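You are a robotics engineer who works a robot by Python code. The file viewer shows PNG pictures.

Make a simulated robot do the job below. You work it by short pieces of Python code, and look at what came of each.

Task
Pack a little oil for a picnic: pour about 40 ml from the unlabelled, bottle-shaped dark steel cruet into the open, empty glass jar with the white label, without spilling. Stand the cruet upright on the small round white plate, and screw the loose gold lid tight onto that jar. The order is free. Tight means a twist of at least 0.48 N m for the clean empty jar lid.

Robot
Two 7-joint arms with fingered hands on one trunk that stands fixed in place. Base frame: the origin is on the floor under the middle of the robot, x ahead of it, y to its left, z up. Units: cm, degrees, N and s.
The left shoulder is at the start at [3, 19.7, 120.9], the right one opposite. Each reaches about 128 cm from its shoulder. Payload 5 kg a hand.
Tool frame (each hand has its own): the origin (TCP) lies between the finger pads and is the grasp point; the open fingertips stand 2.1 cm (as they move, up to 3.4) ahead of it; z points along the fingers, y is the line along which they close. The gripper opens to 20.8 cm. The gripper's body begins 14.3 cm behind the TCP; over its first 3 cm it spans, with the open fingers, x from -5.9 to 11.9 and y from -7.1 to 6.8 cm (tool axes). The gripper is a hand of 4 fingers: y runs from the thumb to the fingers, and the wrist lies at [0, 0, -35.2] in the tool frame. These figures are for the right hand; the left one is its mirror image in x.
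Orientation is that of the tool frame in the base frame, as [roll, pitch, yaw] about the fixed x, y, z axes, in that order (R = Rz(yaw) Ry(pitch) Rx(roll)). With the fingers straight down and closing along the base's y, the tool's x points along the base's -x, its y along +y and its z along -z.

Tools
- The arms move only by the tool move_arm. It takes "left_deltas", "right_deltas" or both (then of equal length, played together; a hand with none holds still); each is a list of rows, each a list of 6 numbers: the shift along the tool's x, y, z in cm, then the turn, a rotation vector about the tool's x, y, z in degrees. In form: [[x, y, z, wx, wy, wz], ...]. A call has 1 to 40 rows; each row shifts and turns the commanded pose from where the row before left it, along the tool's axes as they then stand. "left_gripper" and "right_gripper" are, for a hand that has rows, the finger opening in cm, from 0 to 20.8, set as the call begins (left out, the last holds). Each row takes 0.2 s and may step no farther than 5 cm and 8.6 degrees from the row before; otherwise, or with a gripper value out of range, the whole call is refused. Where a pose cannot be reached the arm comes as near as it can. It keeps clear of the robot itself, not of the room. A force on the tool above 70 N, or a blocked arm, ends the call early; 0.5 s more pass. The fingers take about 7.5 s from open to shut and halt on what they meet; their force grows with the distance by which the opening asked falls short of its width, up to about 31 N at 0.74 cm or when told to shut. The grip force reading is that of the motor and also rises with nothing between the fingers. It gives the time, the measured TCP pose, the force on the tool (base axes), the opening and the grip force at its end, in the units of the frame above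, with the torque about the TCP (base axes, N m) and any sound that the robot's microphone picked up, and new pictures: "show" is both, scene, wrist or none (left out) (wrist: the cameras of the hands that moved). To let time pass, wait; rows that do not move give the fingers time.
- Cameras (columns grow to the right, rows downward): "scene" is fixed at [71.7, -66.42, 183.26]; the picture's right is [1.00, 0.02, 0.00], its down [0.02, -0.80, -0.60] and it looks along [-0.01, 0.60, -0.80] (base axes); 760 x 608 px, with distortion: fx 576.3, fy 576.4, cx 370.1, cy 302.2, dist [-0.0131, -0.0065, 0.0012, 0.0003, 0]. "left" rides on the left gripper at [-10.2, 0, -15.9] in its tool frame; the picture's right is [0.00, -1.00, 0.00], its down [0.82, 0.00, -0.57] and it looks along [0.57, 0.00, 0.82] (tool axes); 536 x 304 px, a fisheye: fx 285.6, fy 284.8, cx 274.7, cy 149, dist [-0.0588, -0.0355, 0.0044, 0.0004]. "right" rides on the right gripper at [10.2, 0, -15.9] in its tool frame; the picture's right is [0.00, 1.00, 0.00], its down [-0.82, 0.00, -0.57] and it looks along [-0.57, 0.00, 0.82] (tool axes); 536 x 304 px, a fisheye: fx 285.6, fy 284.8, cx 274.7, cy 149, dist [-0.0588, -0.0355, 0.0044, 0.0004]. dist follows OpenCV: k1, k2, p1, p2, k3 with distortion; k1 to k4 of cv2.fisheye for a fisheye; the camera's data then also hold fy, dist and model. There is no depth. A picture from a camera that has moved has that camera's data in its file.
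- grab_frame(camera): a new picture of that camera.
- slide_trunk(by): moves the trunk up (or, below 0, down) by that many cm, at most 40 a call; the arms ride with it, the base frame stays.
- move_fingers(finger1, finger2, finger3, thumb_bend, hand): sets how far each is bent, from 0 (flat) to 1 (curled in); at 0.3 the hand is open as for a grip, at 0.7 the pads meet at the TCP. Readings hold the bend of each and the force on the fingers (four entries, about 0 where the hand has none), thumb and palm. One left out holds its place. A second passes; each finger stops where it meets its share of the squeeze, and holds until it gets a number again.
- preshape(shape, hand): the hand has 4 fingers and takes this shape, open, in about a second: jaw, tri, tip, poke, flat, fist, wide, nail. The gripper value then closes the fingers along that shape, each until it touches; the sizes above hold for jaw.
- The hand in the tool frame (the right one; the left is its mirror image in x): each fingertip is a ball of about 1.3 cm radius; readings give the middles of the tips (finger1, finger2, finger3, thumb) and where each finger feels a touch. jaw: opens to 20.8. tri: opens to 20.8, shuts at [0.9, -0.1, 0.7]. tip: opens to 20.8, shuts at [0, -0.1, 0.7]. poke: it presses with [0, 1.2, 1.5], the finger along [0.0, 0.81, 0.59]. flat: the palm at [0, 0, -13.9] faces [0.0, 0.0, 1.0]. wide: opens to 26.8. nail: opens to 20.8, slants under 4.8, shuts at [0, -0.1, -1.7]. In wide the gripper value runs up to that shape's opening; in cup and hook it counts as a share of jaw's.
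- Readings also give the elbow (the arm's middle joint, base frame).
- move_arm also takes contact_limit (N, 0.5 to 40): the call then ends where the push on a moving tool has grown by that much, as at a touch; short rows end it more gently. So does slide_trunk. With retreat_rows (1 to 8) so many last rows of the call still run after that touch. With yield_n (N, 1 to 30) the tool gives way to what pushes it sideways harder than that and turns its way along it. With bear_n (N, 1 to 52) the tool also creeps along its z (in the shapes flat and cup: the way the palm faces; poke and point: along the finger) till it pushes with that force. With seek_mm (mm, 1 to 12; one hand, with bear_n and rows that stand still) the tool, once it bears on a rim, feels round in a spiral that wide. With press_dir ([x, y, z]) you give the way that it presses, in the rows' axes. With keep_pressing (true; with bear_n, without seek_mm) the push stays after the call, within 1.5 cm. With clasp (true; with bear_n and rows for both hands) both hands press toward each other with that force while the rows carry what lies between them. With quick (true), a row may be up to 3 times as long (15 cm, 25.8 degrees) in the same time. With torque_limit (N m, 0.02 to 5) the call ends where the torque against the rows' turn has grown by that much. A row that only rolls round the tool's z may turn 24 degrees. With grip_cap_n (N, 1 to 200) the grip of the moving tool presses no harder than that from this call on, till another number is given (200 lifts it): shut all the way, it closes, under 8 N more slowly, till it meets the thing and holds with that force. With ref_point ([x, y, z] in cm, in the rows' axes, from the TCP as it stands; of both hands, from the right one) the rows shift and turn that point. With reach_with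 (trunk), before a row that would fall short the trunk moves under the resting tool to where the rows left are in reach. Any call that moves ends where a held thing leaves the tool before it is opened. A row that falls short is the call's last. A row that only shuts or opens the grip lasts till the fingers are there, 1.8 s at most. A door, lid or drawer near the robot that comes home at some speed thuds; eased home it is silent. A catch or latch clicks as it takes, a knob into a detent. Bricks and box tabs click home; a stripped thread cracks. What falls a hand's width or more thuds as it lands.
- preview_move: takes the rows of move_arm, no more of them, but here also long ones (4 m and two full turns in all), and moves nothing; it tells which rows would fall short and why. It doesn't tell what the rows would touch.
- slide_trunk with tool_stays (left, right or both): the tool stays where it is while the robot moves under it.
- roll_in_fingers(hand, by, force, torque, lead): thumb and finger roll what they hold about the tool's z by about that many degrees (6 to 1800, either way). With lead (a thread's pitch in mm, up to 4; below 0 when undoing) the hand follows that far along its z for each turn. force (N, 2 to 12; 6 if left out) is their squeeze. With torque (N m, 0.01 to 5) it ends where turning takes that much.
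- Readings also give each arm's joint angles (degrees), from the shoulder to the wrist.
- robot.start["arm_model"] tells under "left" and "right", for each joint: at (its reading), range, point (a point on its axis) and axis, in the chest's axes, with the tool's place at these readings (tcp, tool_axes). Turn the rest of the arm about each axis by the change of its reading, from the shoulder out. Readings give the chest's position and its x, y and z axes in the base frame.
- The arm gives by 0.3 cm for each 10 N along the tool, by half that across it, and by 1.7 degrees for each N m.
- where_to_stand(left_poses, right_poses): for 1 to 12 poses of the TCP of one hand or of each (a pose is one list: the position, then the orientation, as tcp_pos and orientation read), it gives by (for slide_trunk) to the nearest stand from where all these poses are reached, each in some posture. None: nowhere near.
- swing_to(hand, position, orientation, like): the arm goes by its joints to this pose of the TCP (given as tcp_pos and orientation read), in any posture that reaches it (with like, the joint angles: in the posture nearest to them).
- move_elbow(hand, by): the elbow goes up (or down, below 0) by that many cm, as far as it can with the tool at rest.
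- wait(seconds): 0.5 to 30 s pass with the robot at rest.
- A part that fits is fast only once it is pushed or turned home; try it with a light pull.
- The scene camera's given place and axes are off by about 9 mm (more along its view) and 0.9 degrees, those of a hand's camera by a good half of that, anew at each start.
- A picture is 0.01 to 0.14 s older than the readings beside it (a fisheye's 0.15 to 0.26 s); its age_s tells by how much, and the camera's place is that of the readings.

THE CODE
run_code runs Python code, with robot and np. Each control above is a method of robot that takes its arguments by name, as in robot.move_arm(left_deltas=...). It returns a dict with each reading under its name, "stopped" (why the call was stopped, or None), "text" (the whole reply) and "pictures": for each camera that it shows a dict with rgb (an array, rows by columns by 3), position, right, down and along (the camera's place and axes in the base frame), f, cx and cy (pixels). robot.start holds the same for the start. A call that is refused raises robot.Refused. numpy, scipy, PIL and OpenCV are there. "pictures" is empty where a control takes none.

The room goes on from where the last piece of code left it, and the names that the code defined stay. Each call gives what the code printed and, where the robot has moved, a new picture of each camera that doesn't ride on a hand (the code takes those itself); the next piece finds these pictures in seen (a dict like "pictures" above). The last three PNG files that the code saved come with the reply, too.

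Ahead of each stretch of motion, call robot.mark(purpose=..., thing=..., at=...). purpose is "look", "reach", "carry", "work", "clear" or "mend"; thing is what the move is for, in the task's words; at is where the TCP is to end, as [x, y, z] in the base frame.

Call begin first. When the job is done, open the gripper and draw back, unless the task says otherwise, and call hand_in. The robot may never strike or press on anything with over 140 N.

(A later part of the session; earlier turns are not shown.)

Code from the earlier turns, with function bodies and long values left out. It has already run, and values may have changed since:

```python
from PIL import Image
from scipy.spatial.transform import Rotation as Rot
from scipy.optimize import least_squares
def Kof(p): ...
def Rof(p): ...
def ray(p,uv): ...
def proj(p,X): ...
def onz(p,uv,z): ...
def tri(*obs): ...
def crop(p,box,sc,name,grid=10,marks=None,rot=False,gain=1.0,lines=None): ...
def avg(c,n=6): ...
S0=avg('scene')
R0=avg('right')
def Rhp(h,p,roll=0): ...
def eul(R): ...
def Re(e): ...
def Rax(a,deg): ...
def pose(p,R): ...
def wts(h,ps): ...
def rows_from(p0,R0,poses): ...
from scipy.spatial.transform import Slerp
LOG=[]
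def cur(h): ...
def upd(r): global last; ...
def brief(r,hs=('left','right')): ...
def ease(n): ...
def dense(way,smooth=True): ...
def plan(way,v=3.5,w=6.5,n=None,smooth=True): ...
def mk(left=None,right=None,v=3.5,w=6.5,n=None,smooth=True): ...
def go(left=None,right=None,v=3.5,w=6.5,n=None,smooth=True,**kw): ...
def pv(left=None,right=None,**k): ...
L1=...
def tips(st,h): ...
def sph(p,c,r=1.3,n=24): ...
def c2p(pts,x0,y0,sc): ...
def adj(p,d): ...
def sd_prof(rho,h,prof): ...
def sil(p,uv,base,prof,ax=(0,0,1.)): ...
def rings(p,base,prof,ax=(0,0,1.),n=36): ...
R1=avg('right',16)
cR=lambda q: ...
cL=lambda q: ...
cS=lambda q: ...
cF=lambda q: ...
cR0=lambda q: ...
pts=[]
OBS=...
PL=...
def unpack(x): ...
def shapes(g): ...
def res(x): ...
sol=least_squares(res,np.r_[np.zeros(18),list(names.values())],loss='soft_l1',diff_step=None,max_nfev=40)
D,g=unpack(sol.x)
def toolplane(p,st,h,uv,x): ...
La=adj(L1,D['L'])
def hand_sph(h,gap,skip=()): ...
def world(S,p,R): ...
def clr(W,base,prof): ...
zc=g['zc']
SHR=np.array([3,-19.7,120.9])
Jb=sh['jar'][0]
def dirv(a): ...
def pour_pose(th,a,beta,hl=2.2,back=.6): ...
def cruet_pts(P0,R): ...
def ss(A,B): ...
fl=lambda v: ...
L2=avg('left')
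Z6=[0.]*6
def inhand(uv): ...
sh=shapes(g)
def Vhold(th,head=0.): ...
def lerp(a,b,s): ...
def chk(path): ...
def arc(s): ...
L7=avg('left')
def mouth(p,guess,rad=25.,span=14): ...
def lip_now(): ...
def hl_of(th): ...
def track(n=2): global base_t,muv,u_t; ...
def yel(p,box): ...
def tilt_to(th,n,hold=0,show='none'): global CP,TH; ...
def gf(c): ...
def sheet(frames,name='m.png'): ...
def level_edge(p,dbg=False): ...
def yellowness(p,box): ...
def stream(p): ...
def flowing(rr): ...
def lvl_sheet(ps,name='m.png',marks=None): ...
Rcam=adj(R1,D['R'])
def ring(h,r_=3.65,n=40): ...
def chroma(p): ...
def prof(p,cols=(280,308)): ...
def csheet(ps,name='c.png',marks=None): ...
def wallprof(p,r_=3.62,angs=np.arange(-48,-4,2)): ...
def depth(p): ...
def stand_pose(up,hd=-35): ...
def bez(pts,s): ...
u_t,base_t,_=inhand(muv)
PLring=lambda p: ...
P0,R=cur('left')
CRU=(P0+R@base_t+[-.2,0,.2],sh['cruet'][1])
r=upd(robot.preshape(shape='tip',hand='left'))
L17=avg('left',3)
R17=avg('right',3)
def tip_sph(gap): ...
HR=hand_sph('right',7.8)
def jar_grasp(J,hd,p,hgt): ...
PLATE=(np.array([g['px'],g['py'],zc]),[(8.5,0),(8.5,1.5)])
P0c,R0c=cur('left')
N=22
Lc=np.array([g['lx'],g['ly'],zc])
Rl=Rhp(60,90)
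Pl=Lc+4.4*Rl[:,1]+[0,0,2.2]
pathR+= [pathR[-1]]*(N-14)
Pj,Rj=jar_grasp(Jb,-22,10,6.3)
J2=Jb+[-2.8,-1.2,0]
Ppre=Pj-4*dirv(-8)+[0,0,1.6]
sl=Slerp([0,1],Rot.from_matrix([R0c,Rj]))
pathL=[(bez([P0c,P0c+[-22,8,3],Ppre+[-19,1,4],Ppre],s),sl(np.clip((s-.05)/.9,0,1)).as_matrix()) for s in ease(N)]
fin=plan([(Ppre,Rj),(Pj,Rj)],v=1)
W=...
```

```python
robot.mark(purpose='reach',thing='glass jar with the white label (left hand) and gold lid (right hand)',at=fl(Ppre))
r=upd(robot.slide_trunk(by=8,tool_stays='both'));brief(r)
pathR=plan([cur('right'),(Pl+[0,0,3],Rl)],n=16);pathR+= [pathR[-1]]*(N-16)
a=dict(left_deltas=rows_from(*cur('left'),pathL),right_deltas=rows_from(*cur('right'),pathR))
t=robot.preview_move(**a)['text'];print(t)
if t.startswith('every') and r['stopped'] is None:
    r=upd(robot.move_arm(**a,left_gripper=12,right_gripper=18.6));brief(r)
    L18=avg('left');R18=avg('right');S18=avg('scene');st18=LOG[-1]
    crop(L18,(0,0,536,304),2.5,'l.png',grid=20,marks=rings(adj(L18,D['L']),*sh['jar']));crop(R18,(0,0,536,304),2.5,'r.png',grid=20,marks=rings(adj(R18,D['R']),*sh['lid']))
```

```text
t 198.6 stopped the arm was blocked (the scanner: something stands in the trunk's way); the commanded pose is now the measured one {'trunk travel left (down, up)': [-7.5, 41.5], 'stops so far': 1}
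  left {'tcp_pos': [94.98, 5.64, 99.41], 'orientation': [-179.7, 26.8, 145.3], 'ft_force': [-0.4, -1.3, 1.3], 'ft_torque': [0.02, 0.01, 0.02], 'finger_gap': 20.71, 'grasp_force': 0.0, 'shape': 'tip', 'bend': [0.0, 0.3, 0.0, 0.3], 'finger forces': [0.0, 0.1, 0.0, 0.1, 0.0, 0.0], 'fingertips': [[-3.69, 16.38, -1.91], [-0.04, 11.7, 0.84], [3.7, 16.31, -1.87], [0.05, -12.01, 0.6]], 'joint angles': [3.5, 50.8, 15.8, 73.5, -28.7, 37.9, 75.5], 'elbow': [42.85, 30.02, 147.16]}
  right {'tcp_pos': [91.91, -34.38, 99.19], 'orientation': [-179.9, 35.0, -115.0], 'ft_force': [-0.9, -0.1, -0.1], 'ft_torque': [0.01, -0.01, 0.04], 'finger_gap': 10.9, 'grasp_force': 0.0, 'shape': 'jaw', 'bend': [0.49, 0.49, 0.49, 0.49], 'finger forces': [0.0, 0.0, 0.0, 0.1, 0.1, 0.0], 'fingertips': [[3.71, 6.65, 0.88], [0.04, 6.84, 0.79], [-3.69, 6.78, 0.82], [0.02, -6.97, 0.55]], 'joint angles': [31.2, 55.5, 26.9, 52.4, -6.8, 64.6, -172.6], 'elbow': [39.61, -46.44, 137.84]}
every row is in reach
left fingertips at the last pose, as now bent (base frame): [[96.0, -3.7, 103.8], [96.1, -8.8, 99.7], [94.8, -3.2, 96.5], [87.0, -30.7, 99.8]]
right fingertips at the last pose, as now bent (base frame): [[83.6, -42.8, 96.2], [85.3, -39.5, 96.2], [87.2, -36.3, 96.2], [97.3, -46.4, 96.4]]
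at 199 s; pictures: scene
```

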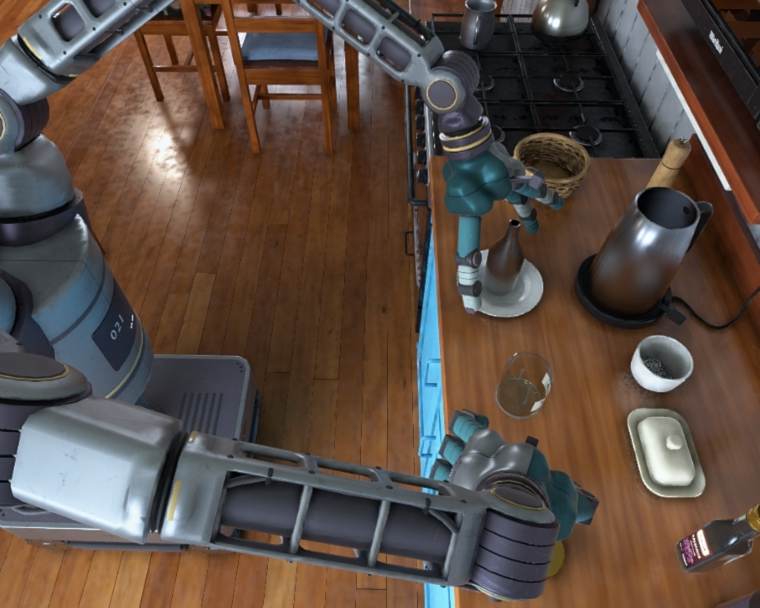

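```python
robot.mark(purpose='reach',thing='glass jar with the white label (left hand) and gold lid (right hand)',at=fl(Ppre))
r=upd(robot.move_arm(**a,left_gripper=12,right_gripper=18.6));brief(r)
L18=avg('left');R18=avg('right');S18=avg('scene');st18=LOG[-1]
crop(L18,(0,0,536,304),2.5,'l.png',grid=20,marks=rings(adj(L18,D['L']),*sh['jar']));crop(R18,(0,0,536,304),2.5,'r.png',grid=20,marks=rings(adj(R18,D['R']),*sh['lid']))
```

```text
t 204.1 stopped None {"left joints allow a turn about the tool's z of": [100.0, -200.0], "right joints allow a turn about the tool's z of": [340.0, -10.0], 'trunk travel left (down, up)': [-7.5, 41.5], 'stops so far': 1}
  left {'tcp_pos': [91.05, -19.32, 99.81], 'orientation': [-179.5, 80.4, 158.6], 'ft_force': [0.7, 0.3, -0.3], 'ft_torque': [-0.04, 0.01, -0.02], 'finger_gap': 12.05, 'grasp_force': 0.1, 'shape': 'tip', 'bend': [0.0, 0.47, 0.0, 0.47], 'finger forces': [0.1, 0.0, 0.0, 0.1, 0.1, 0.0], 'fingertips': [[-3.72, 16.43, -2.07], [0.0, 7.3, 0.78], [3.7, 16.35, -1.98], [0.01, -7.59, 0.6]], 'joint angles': [-32.8, 64.7, -17.1, 104.8, 3.5, -60.9, 86.0], 'elbow': [41.3, 3.3, 146.23]}
  right {'tcp_pos': [91.22, -42.9, 96.98], 'orientation': [-179.9, 0.3, -119.7], 'ft_force': [-0.2, 1.2, -0.2], 'ft_torque': [0.01, -0.03, 0.01], 'finger_gap': 18.59, 'grasp_force': 0.1, 'shape': 'jaw', 'bend': [0.34, 0.34, 0.34, 0.34], 'finger forces': [0.0, 0.0, 0.0, 0.1, 0.1, 0.0], 'fingertips': [[3.72, 10.54, 0.85], [0.01, 10.62, 0.9], [-3.74, 10.65, 0.91], [-0.06, -10.74, 0.62]], 'joint angles': [13.6, 64.3, 7.5, 30.2, -26.5, 82.2, -158.1], 'elbow': [46.69, -35.01, 134.98]}
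at 204 s; pictures: scene, l.png, r.png
```

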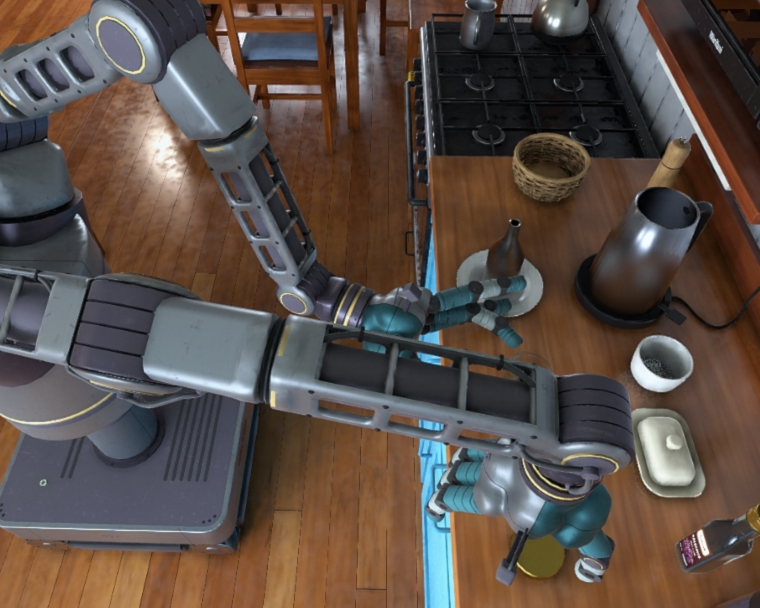

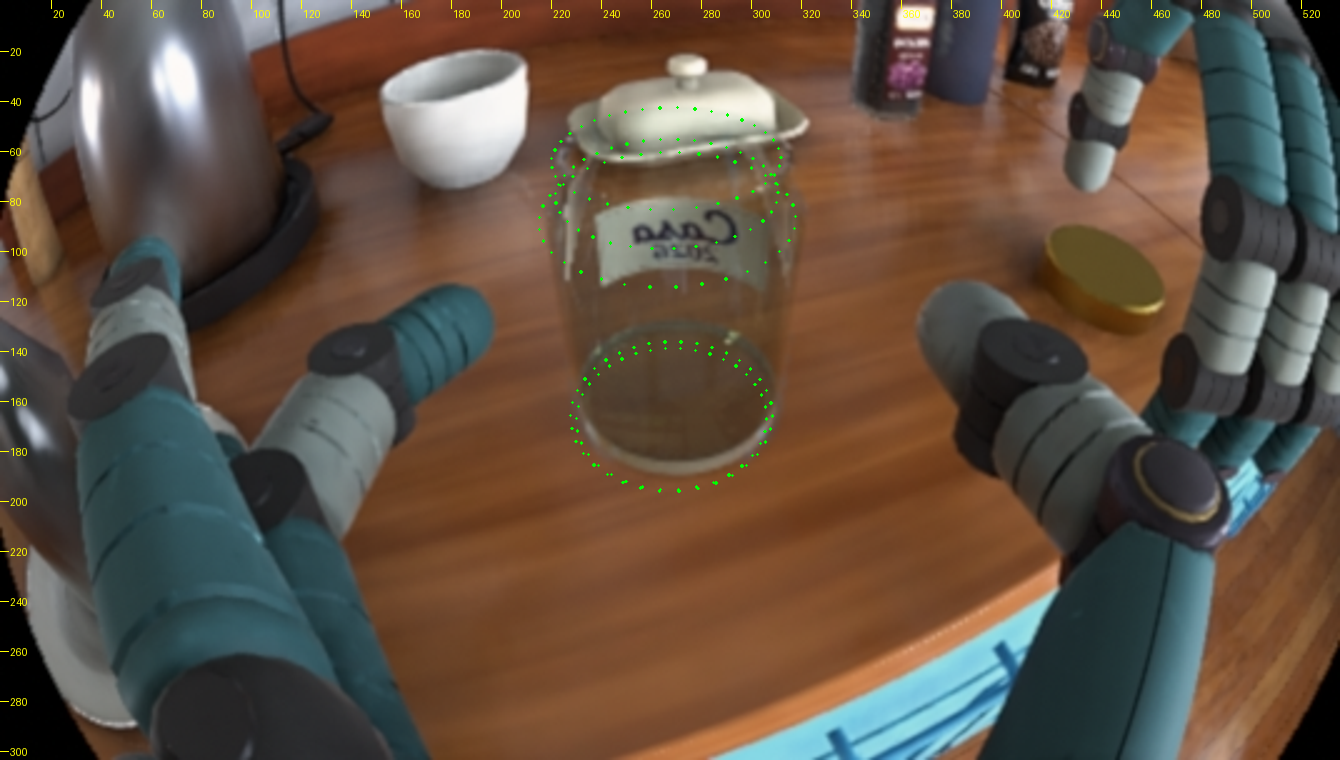

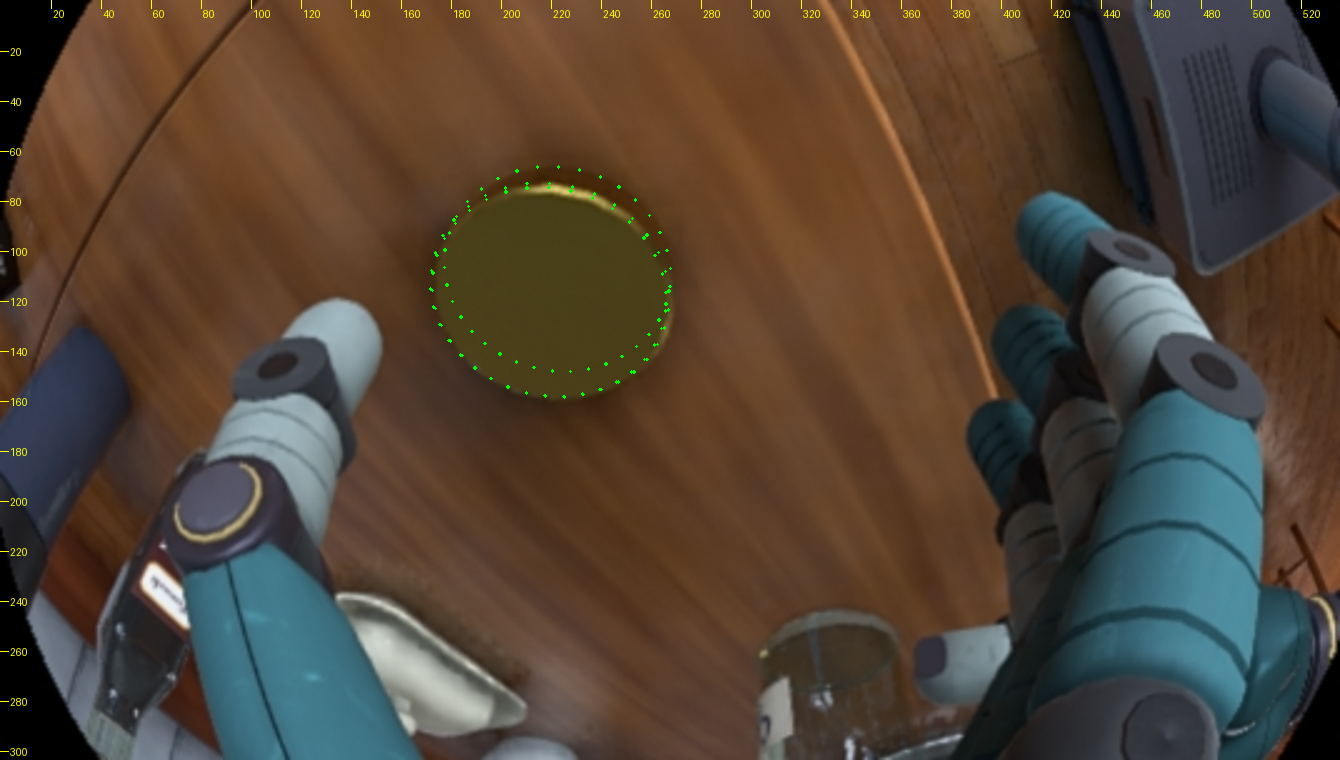

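```python
L18=avg('left',12);R18=avg('right',8)
T18=np.r_[tips(st18,'left'),tips(st18,'right')]
crop(L18,(200,25,340,205),6,'l.png',gain=1.5)
crop(L18,(400,40,536,200),6,'l2.png',gain=1.5,marks=np.concatenate([sph(L18,c) for c in T18[4:]]))
a_=crop(R18,(160,55,280,170),6,'r.png',gain=1.8);b_=crop(R18,(290,230,410,304),6,'r.png',gain=1.6,marks=sph(R18,T18[3]))
im=Image.new('RGB',(1440,690));im.paste(a_,(0,0));im.paste(b_,(720,0));im.save('r.png')
```

```text
at 204 s; pictures: l.png, l2.png, r.png
```

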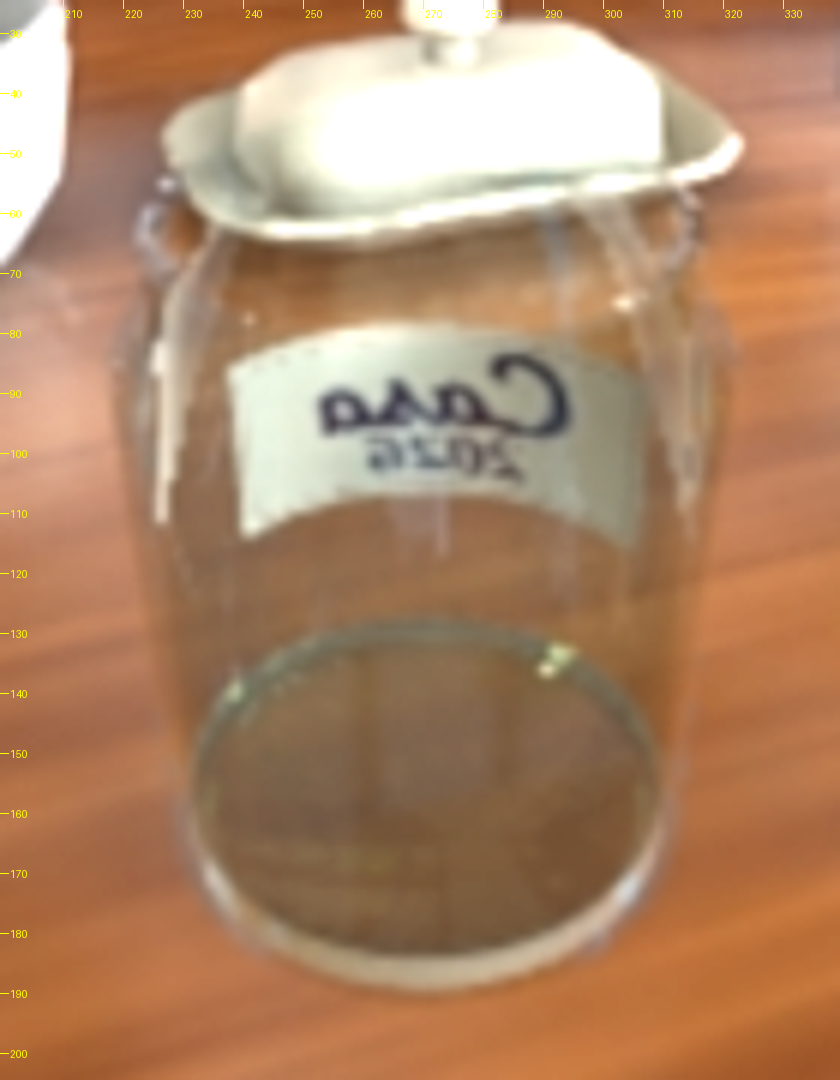

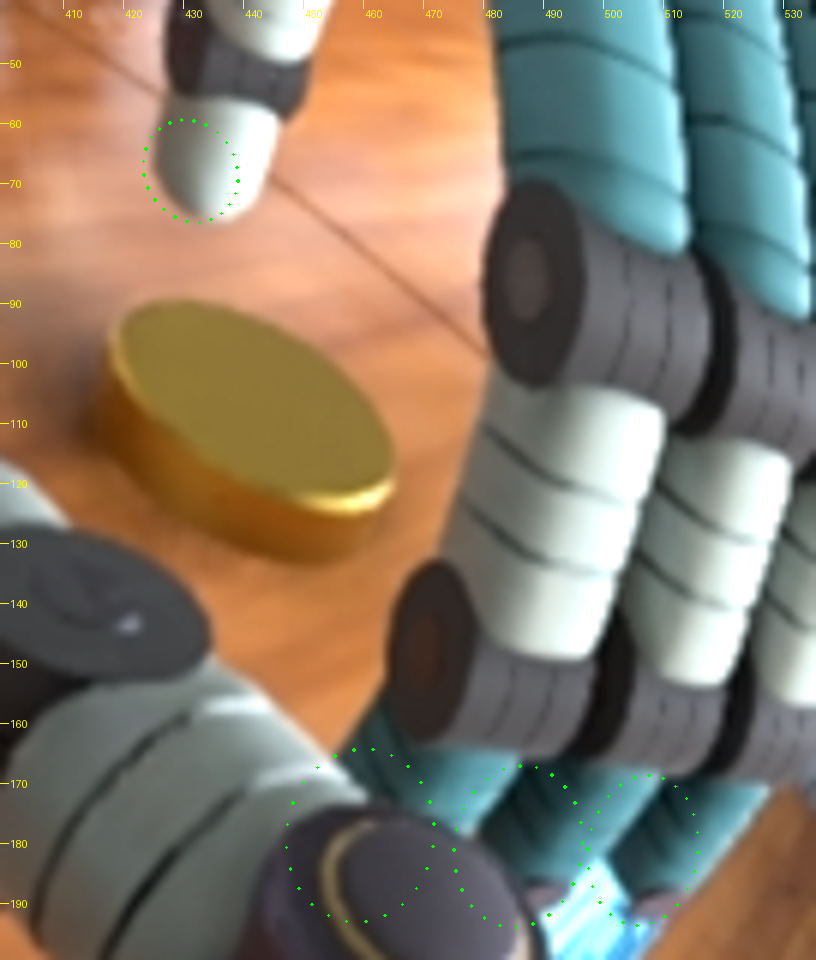

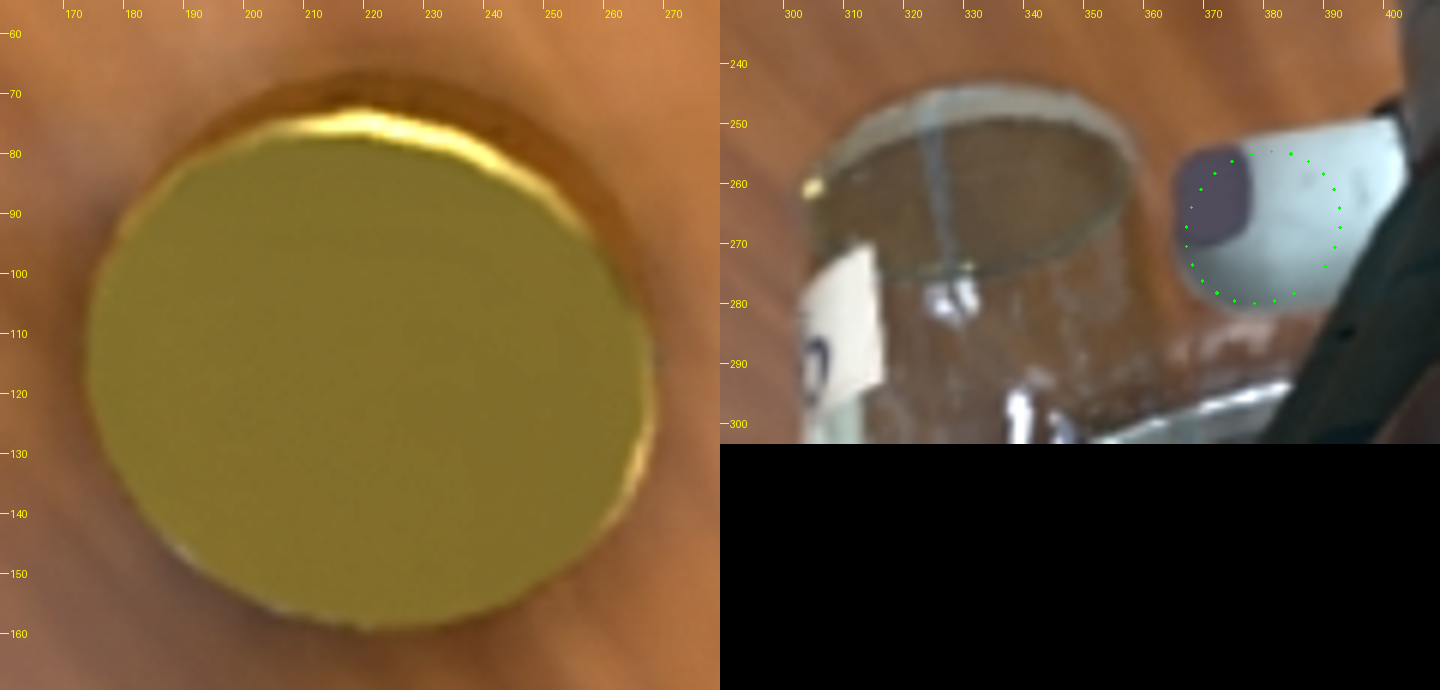

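```python
cA=lambda q:c2p(q,200,25,6);cB=lambda q:c2p(q,400,40,6);cC=lambda q:c2p(q,160,55,6);cD=lambda q:c2p(np.array(q)-[720,0],290,230,6)
OBS['jar']+=[('L',L18,cA([(110,390),(140,600),(170,800),(735,370),(708,600),(680,810),(430,1003),(250,955),(610,950),(137,225),(703,220)]),1.),
             ('L',L7,c2p([(90,130),(150,280),(290,400),(450,457),(650,380),(735,100)],330,0,5),1.3)]
OBS['lid']+=[('L',L18,cB([(190,299),(300,345),(380,430),(395,480),(310,565),(180,515),(100,420),(112,335)]),.6),
             ('R',R18,cC([(370,69),(520,112),(630,230),(657,400),(600,540),(390,631),(180,558),(85,350),(125,215),(230,115)]),.6)]
OBS['cruet']+=[('L',L2,cF([(730,68),(660,125),(803,125),(848,300)]),1.)]
pts2=[(c,p,X,uv,s,(c=='L' and i<4) or (c=='R' and 5<=i<9) or c=='S') for i,(c,p,X,uv,s) in enumerate(pts)]
pts2+=[('L',L18,T18[7],proj(L18,T18[7])+(3,-1.3),1.,False),('R',R18,T18[3],proj(R18,T18[3])+(0,0),1.,False)]
OIL=[('L',L18,cA([(428,619),(280,660),(194,790),(260,905),(425,953),(590,905),(660,785),(580,662)]),.7),('R',R18,cD([(1020,115),(1135,180),(1060,248),(940,283),(880,145)]),.7),
     ('R',R1,ring(1.34,3.62,n=8),.5)]
PICS=[L1,L2,L7,L18,R0,R1,R18];IDX={id(p):i for i,p in enumerate(PICS)}
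for k,L in OBS.items():
    for j,(c,p,uv,s) in enumerate(L):
        if c!='S' and id(p) not in IDX: print('alias',k,j)
for e in pts2:
    if e[0]=='R' and id(e[1]) not in IDX: IDX[id(e[1])]=5
nm2=dict(g);nm2.update(ro=3.62,ho=1.34);NP=len(PICS)
def unpack2(x): return {k:x[6*i:6*i+6] for i,k in enumerate('SLR')},x[18:18+6*NP].reshape(-1,6),dict(zip(nm2,x[18+6*NP:]))
def res2(x):
    D,E,g=unpack2(x);o=[x[:3]/[.5,.5,.9],x[3:6]/.6,x[6:18]/.35,(E/[.09,.09,.09,.2,.2,.2]).ravel()];cache={}
    def cam(c,p):
        if id(p) not in cache: cache[id(p)]=adj(p,D[c]+(E[IDX[id(p)]] if id(p) in IDX else 0))
        return cache[id(p)]
    for c,p,X,uv,s,own in pts2:o.append((proj(adj(p,D[c]) if own else cam(c,p),X)-uv)/s)
    sh=shapes(g)
    for k,L in OBS.items():
        for c,p,uv,s in L:o.append(sil(cam(c,p),uv,*sh[k])/s)
    for c,p,uv,s in PL:o.append(sil(cam(c,p),uv,np.array([g['px'],g['py'],g['zc']+g['ph']-.3]),[(g['pr'],0),(g['pr'],.3)])/s)
    for c,p,uv,s in OIL:
        q=rings(cam(c,p),sh['jar'][0],[(g['ro'],g['ho'])],n=90);e=np.roll(q,-1,0)-q;nn=np.c_[e[:,1],-e[:,0]]/np.linalg.norm(e,axis=1)[:,None]
        if (q[0]-q.mean(0))@nn[0]<0:nn=-nn
        o.append(((uv[:,None]-q[None])*nn[None]).sum(-1).max(1)/s)
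    return np.concatenate(o)
sol2=least_squares(res2,np.r_[sol.x[:18],np.zeros(6*NP),list(nm2.values())],loss='soft_l1',max_nfev=25)
D2,E2,g2=unpack2(sol2.x);sdv=np.sqrt(np.diag(np.linalg.inv(sol2.jac.T@sol2.jac)))
print({k:v.round(2) for k,v in D2.items()});print(E2.round(2));print({k:(round(float(v),2),round(float(s),2)) for (k,v),s in zip(g2.items(),sdv[18+6*NP:])});print(np.sqrt(np.mean(sol2.fun**2)),np.abs(sol2.fun).max())
```

```text
{'S': array([-0.16,  0.36,  0.5 , -0.65, -0.18,  0.22]), 'L': array([-0.31,  0.05,  0.19, -0.24, -0.19, -0.01]), 'R': array([-0.06, -0.24, -0.48, -0.02,  0.03, -0.04])}
[[ 0.03 -0.01  0.03 -0.01 -0.05  0.02]
 [ 0.01  0.08 -0.02 -0.03  0.04 -0.01]
 [-0.08 -0.16  0.03  0.06 -0.07 -0.08]
 [-0.14  0.07 -0.04 -0.08 -0.01 -0.02]
 [-0.    0.01 -0.   -0.1  -0.01  0.01]
 [-0.    0.03 -0.02  0.01  0.02 -0.05]
 [-0.09 -0.02  0.01  0.04 -0.09  0.05]]
{'zc': (91.91, 0.1), 'cx': (107.43, 0.08), 'cy': (-18.15, 0.07), 'rb': (3.14, 0.05), 'rs': (3.39, 0.05), 'h1': (8.75, 0.17), 'rn': (1.01, 0.04), 'h2': (13.82, 0.25), 'H': (17.03, 0.11), 'jx': (95.58, 0.06), 'jy': (-20.23, 0.08), 'jr': (3.92, 0.03), 'jn': (3.35, 0.05), 'jH': (11.11, 0.1), 'lx': (95.12, 0.09), 'ly': (-45.03, 0.11), 'lr': (3.93, 0.03), 'lh': (1.66, 0.08), 'px': (95.1, 0.12), 'py': (5.12, 0.16), 'pr': (8.55, 0.05), 'ph': (1.38, 0.16), 'ro': (3.62, 0.03), 'ho': (1.31, 0.06)}
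0.6689370389409978 2.5120311523970944
at 204 s; pictures: none, as the robot has not moved
```

```python
D,g=D2,g2;sh=shapes(g);zc=g['zc'];Jb=sh['jar'][0];Lc=sh['lid'][0];J0=Jb.copy()
Pj,Rj=jar_grasp(Jb+[0,-.05,0],-26,10,6.2)
Pl=Lc+4.4*Rl[:,1]+[0,0,2.45]
W=world(tip_sph(9),Pj,Rj);print(clr(W,*PLATE).min())
if pv(left=[(Pj,Rj)],right=[(Pl,Rl)],v=1):
    robot.mark(purpose='reach',thing='glass jar with the white label (left hand) and gold lid (right hand)',at=fl(Pj))
    r=go(left=[(Pj,Rj)],right=[(Pl,Rl)],v=1,left_gripper=9.4)
    print(Pj,Pl)
    L19=avg('left');R19=avg('right');st19=LOG[-1]
    crop(L19,(0,0,536,304),2.5,'l.png',grid=20,marks=rings(adj(L19,D['L']),*sh['jar']));crop(R19,(0,0,536,304),2.5,'r.png',grid=20,marks=rings(adj(R19,D['R']),*sh['lid']))
```

```text
0.836882314974497
7 every row is in reach
left fingertips at the last pose, as now bent (base frame): [[100.9, -4.6, 102.3], [98.8, -13.7, 98.2], [99.8, -4.0, 95.0], [92.1, -27.0, 98.2]]
right fingertips at the last pose, as now bent (base frame): [[80.3, -40.7, 93.4], [82.2, -37.5, 93.4], [84.0, -34.3, 93.4], [100.6, -48.3, 93.7]]
t 205.9 stopped None {"left joints allow a turn about the tool's z of": [110.0, -210.0], "right joints allow a turn about the tool's z of": [340.0, -10.0], 'trunk travel left (down, up)': [-7.5, 41.5], 'stops so far': 1}
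  left {'tcp_pos': [94.93, -19.88, 98.33], 'orientation': [-179.1, 79.9, 154.8], 'ft_force': [0.8, -0.7, -0.4], 'ft_torque': [-0.03, -0.01, 0.0], 'finger_gap': 9.38, 'grasp_force': 0.0, 'shape': 'tip', 'bend': [0.0, 0.52, 0.03, 0.52], 'finger forces': [0.0, 0.0, 0.0, 0.0, 0.0, 0.0], 'fingertips': [[-3.72, 16.43, -2.07], [-0.04, 5.96, 0.74], [3.71, 15.71, -1.39], [0.0, -6.1, 0.7]], 'joint angles': [-29.1, 66.9, -17.4, 97.6, -5.2, -56.1, 89.5], 'elbow': [43.7, 5.25, 143.37]}
  right {'tcp_pos': [91.27, -42.94, 94.19], 'orientation': [179.9, -0.1, -120.3], 'ft_force': [0.0, 0.1, -0.1], 'ft_torque': [-0.01, 0.03, -0.02], 'finger_gap': 18.59, 'grasp_force': 0.1, 'shape': 'jaw', 'bend': [0.34, 0.34, 0.34, 0.34], 'finger forces': [0.1, 0.0, 0.1, 0.0, 0.0, 0.0], 'fingertips': [[3.72, 10.54, 0.85], [0.01, 10.62, 0.9], [-3.74, 10.65, 0.91], [-0.06, -10.74, 0.62]], 'joint angles': [14.0, 65.6, 7.2, 30.9, -26.7, 80.4, -157.3], 'elbow': [47.17, -35.38, 133.73]}
[ 94.98398674 -19.87822966  98.23921604] [ 91.30793469 -42.82912316  94.36418936]
at 206 s; pictures: scene, l.png, r.png
```

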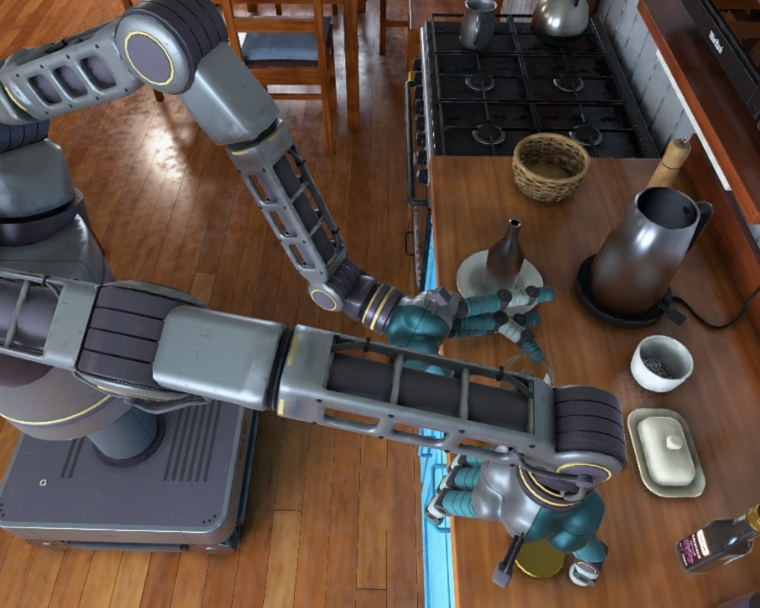

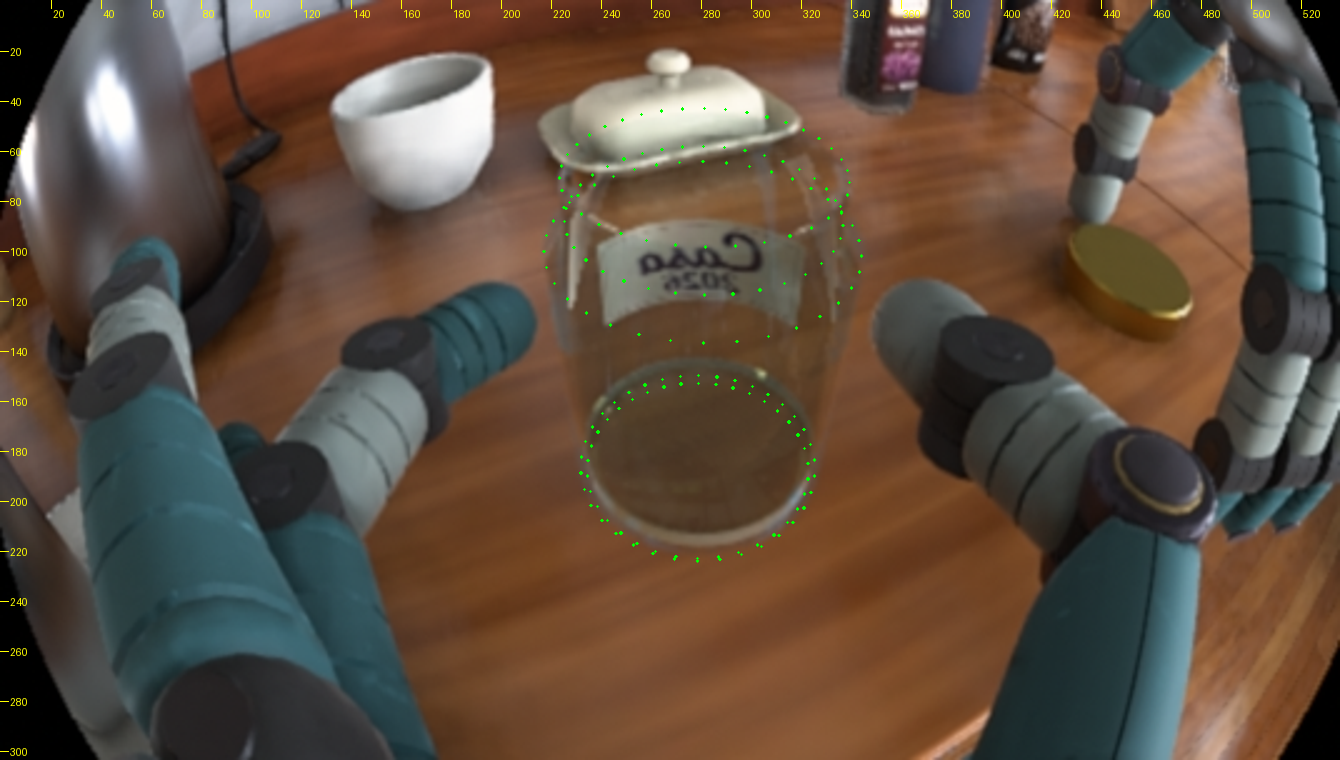

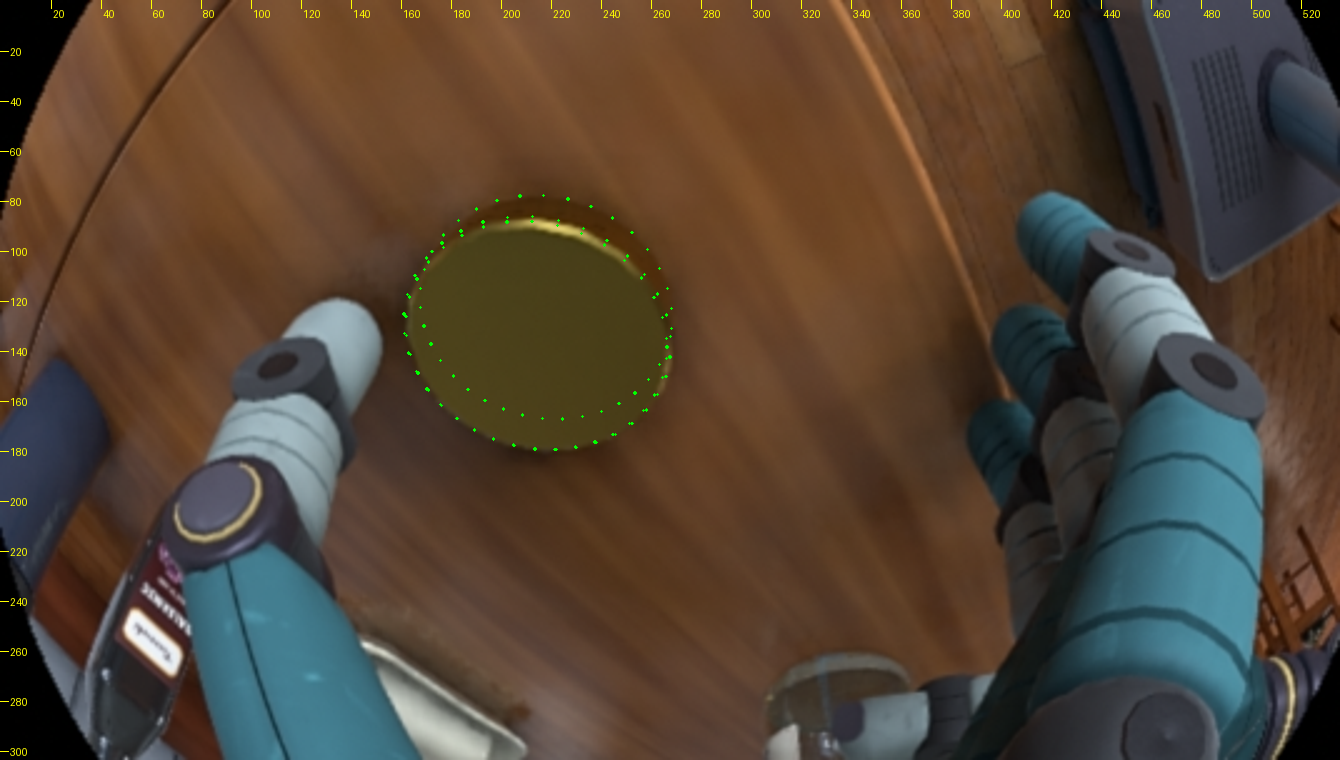

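```python
robot.mark(purpose='reach',thing='glass jar with the white label (left hand) and gold lid (right hand)',at=fl(Pl))
r=upd(robot.move_arm(left_deltas=[Z6]*17,right_deltas=[[-.13,0,-.04,0,0,0]]+[Z6]*16,left_gripper=0,right_gripper=8.8,grip_cap_n=200));brief(r)
L20=avg('left');R20=avg('right');S20=avg('scene');st20=LOG[-1]
crop(L20,(0,0,536,304),2.5,'l.png',grid=20,marks=rings(adj(L20,D['L']),*sh['jar']))
P0,R=cur('right')
crop(R20,(0,0,536,304),2.5,'r.png',grid=20,marks=rings(adj(R20,D['R']),np.r_[(P0-.6*R[:,1])[:2],zc],sh['lid'][1]))
a_=crop(S0,(450,222,560,332),6,'s.png');b_=crop(S20,(450,222,560,332),6,'s.png')
im=Image.new('RGB',(1320,660));im.paste(a_,(0,0));im.paste(b_,(660,0));im.save('s.png')
```

```text
t 209.3 stopped None {"left joints allow a turn about the tool's z of": [110.0, -210.0], "right joints allow a turn about the tool's z of": [340.0, -10.0], 'trunk travel left (down, up)': [-7.5, 41.5], 'stops so far': 1}
  left {'tcp_pos': [94.91, -19.89, 98.33], 'orientation': [-179.2, 79.8, 154.9], 'ft_force': [0.1, -0.6, 0.0], 'mean force': [0.33, -0.29, 0.01], 'ft_torque': [-0.03, 0.0, 0.01], 'finger_gap': 7.2, 'grasp_force': 31.1, 'shape': 'tip', 'bend': [0.26, 0.56, 0.25, 0.56], 'finger forces': [0.0, 28.9, 0.0, 0.0, 29.3, 0.0], 'fingertips': [[-3.74, 12.38, 0.59], [0.06, 4.87, 0.83], [3.74, 12.5, 0.53], [-0.01, -5.17, 0.46]], 'touch': [None, [0.02, 3.93, 0.61], None, [0.0, -3.95, 0.61]], 'joint angles': [-29.1, 66.9, -17.4, 97.6, -5.0, -56.1, 89.5], 'elbow': [43.5, 4.97, 143.48]}
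  right {'tcp_pos': [91.32, -42.81, 94.39], 'orientation': [179.8, -0.1, -120.3], 'ft_force': [-0.7, 0.3, 2.5], 'mean force': [-0.42, 0.2, 1.47], 'ft_torque': [0.0, 0.04, -0.04], 'finger_gap': 7.5, 'grasp_force': 0.5, 'shape': 'jaw', 'bend': [0.53, 0.56, 0.59, 0.55], 'finger forces': [0.1, 3.2, 0.1, 0.0, 1.6, 0.0], 'fingertips': [[3.67, 5.77, 0.86], [-0.02, 4.81, 0.97], [-3.73, 4.05, 0.8], [0.05, -5.31, 0.56]], 'touch': [None, [-0.07, 4.02, 1.38], None, [0.09, -3.99, 0.63]], 'joint angles': [13.9, 65.8, 7.2, 30.4, -26.7, 80.8, -157.3], 'elbow': [47.21, -34.81, 133.37]}
at 209 s; pictures: scene, l.png, r.png, s.png
```

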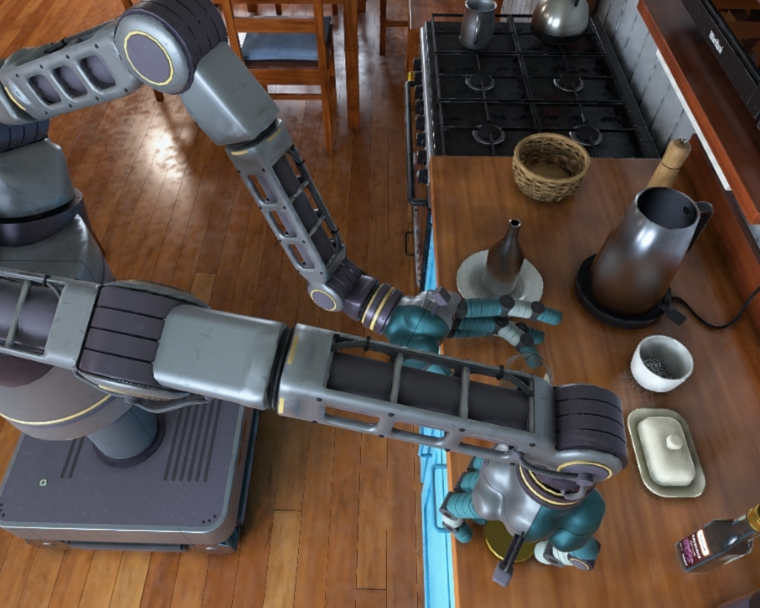

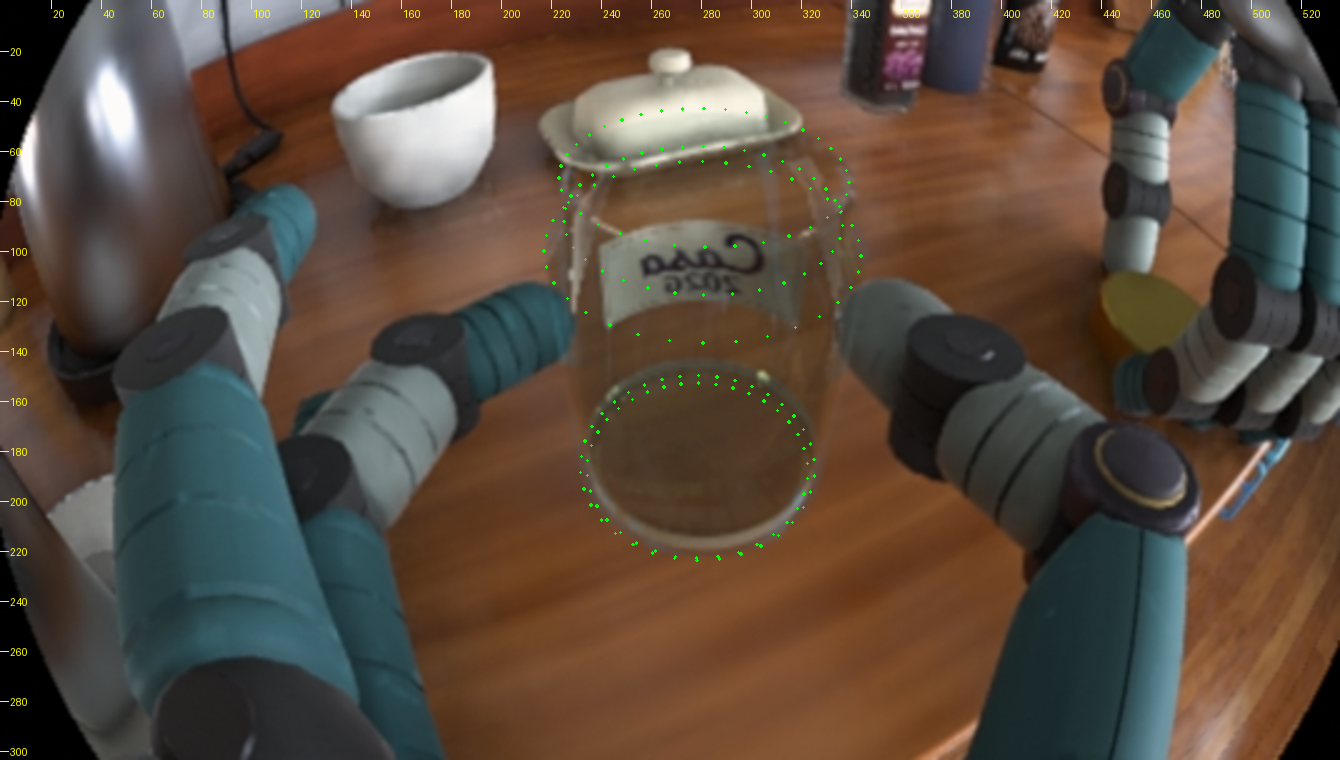

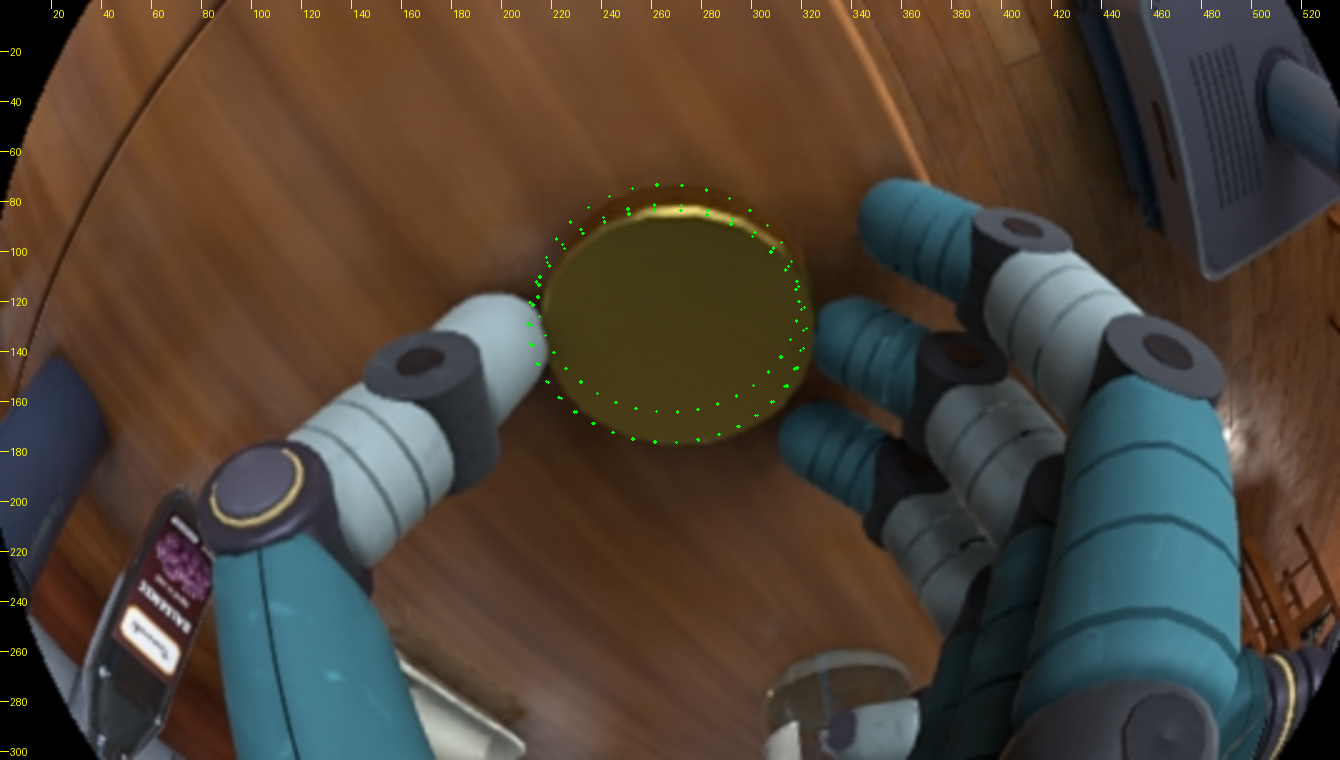

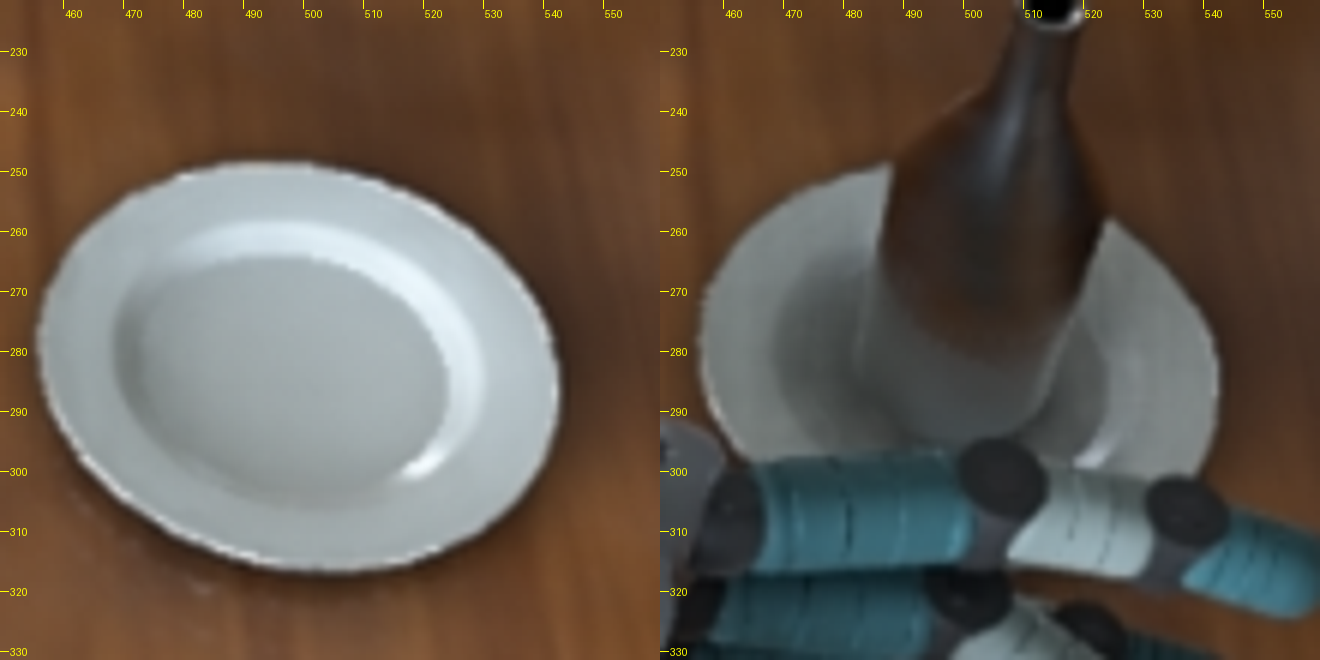

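```python
robot.mark(purpose='reach',thing='gold lid',at=fl(cur('right')[0]))
r=upd(robot.move_arm(right_deltas=[Z6],right_gripper=0,grip_cap_n=14));brief(r)
R21=avg('right');L21=avg('left');st21=LOG[-1]
P0,R=cur('right')
crop(R21,(0,0,536,304),2.5,'r.png',grid=20,marks=rings(adj(R21,D['R']),np.r_[(P0-.1*R[:,1])[:2],zc],sh['lid'][1]))
crop(L21,(400,60,536,200),6,'l.png',gain=1.5)
```

```text
t 210.2 stopped None {"right joints allow a turn about the tool's z of": [340.0, -10.0], 'trunk travel left (down, up)': [-7.5, 41.5], 'stops so far': 1}
  left {'tcp_pos': [94.91, -19.89, 98.33], 'orientation': [-179.2, 79.8, 154.9], 'ft_force': [-0.7, -0.8, 0.0], 'mean force': [0.0, -0.24, 0.22], 'ft_torque': [-0.02, -0.02, -0.01], 'finger_gap': 7.2, 'grasp_force': 31.4, 'shape': 'tip', 'bend': [0.26, 0.56, 0.25, 0.56], 'finger forces': [0.1, 28.9, 0.0, 0.0, 29.4, 0.0], 'fingertips': [[-3.74, 12.38, 0.59], [0.06, 4.87, 0.83], [3.74, 12.5, 0.53], [-0.01, -5.17, 0.46]], 'touch': [None, [-0.02, 3.94, 0.62], None, [-0.04, -3.9, 0.63]], 'joint angles': [-29.1, 66.9, -17.4, 97.6, -5.0, -56.1, 89.5], 'elbow': [43.5, 4.97, 143.48]}
  right {'tcp_pos': [91.33, -42.85, 94.38], 'orientation': [179.8, -0.1, -120.3], 'ft_force': [0.5, -0.2, 2.0], 'mean force': [0.11, -0.01, 2.42], 'ft_torque': [0.07, 0.07, -0.01], 'finger_gap': 6.94, 'grasp_force': 13.8, 'shape': 'jaw', 'bend': [0.56, 0.56, 0.62, 0.56], 'finger forces': [0.0, 11.5, 0.1, 0.0, 10.6, 0.0], 'fingertips': [[3.75, 5.08, 0.81], [0.0, 4.93, 0.95], [-3.76, 3.47, 0.72], [-0.01, -5.15, 0.5]], 'touch': [None, [-0.14, 4.01, 1.03], None, [0.14, -3.81, 0.5]], 'joint angles': [13.9, 65.9, 7.2, 30.2, -26.7, 80.9, -157.4], 'elbow': [47.25, -34.96, 133.43]}
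at 210 s; pictures: scene, r.png, l.png
```

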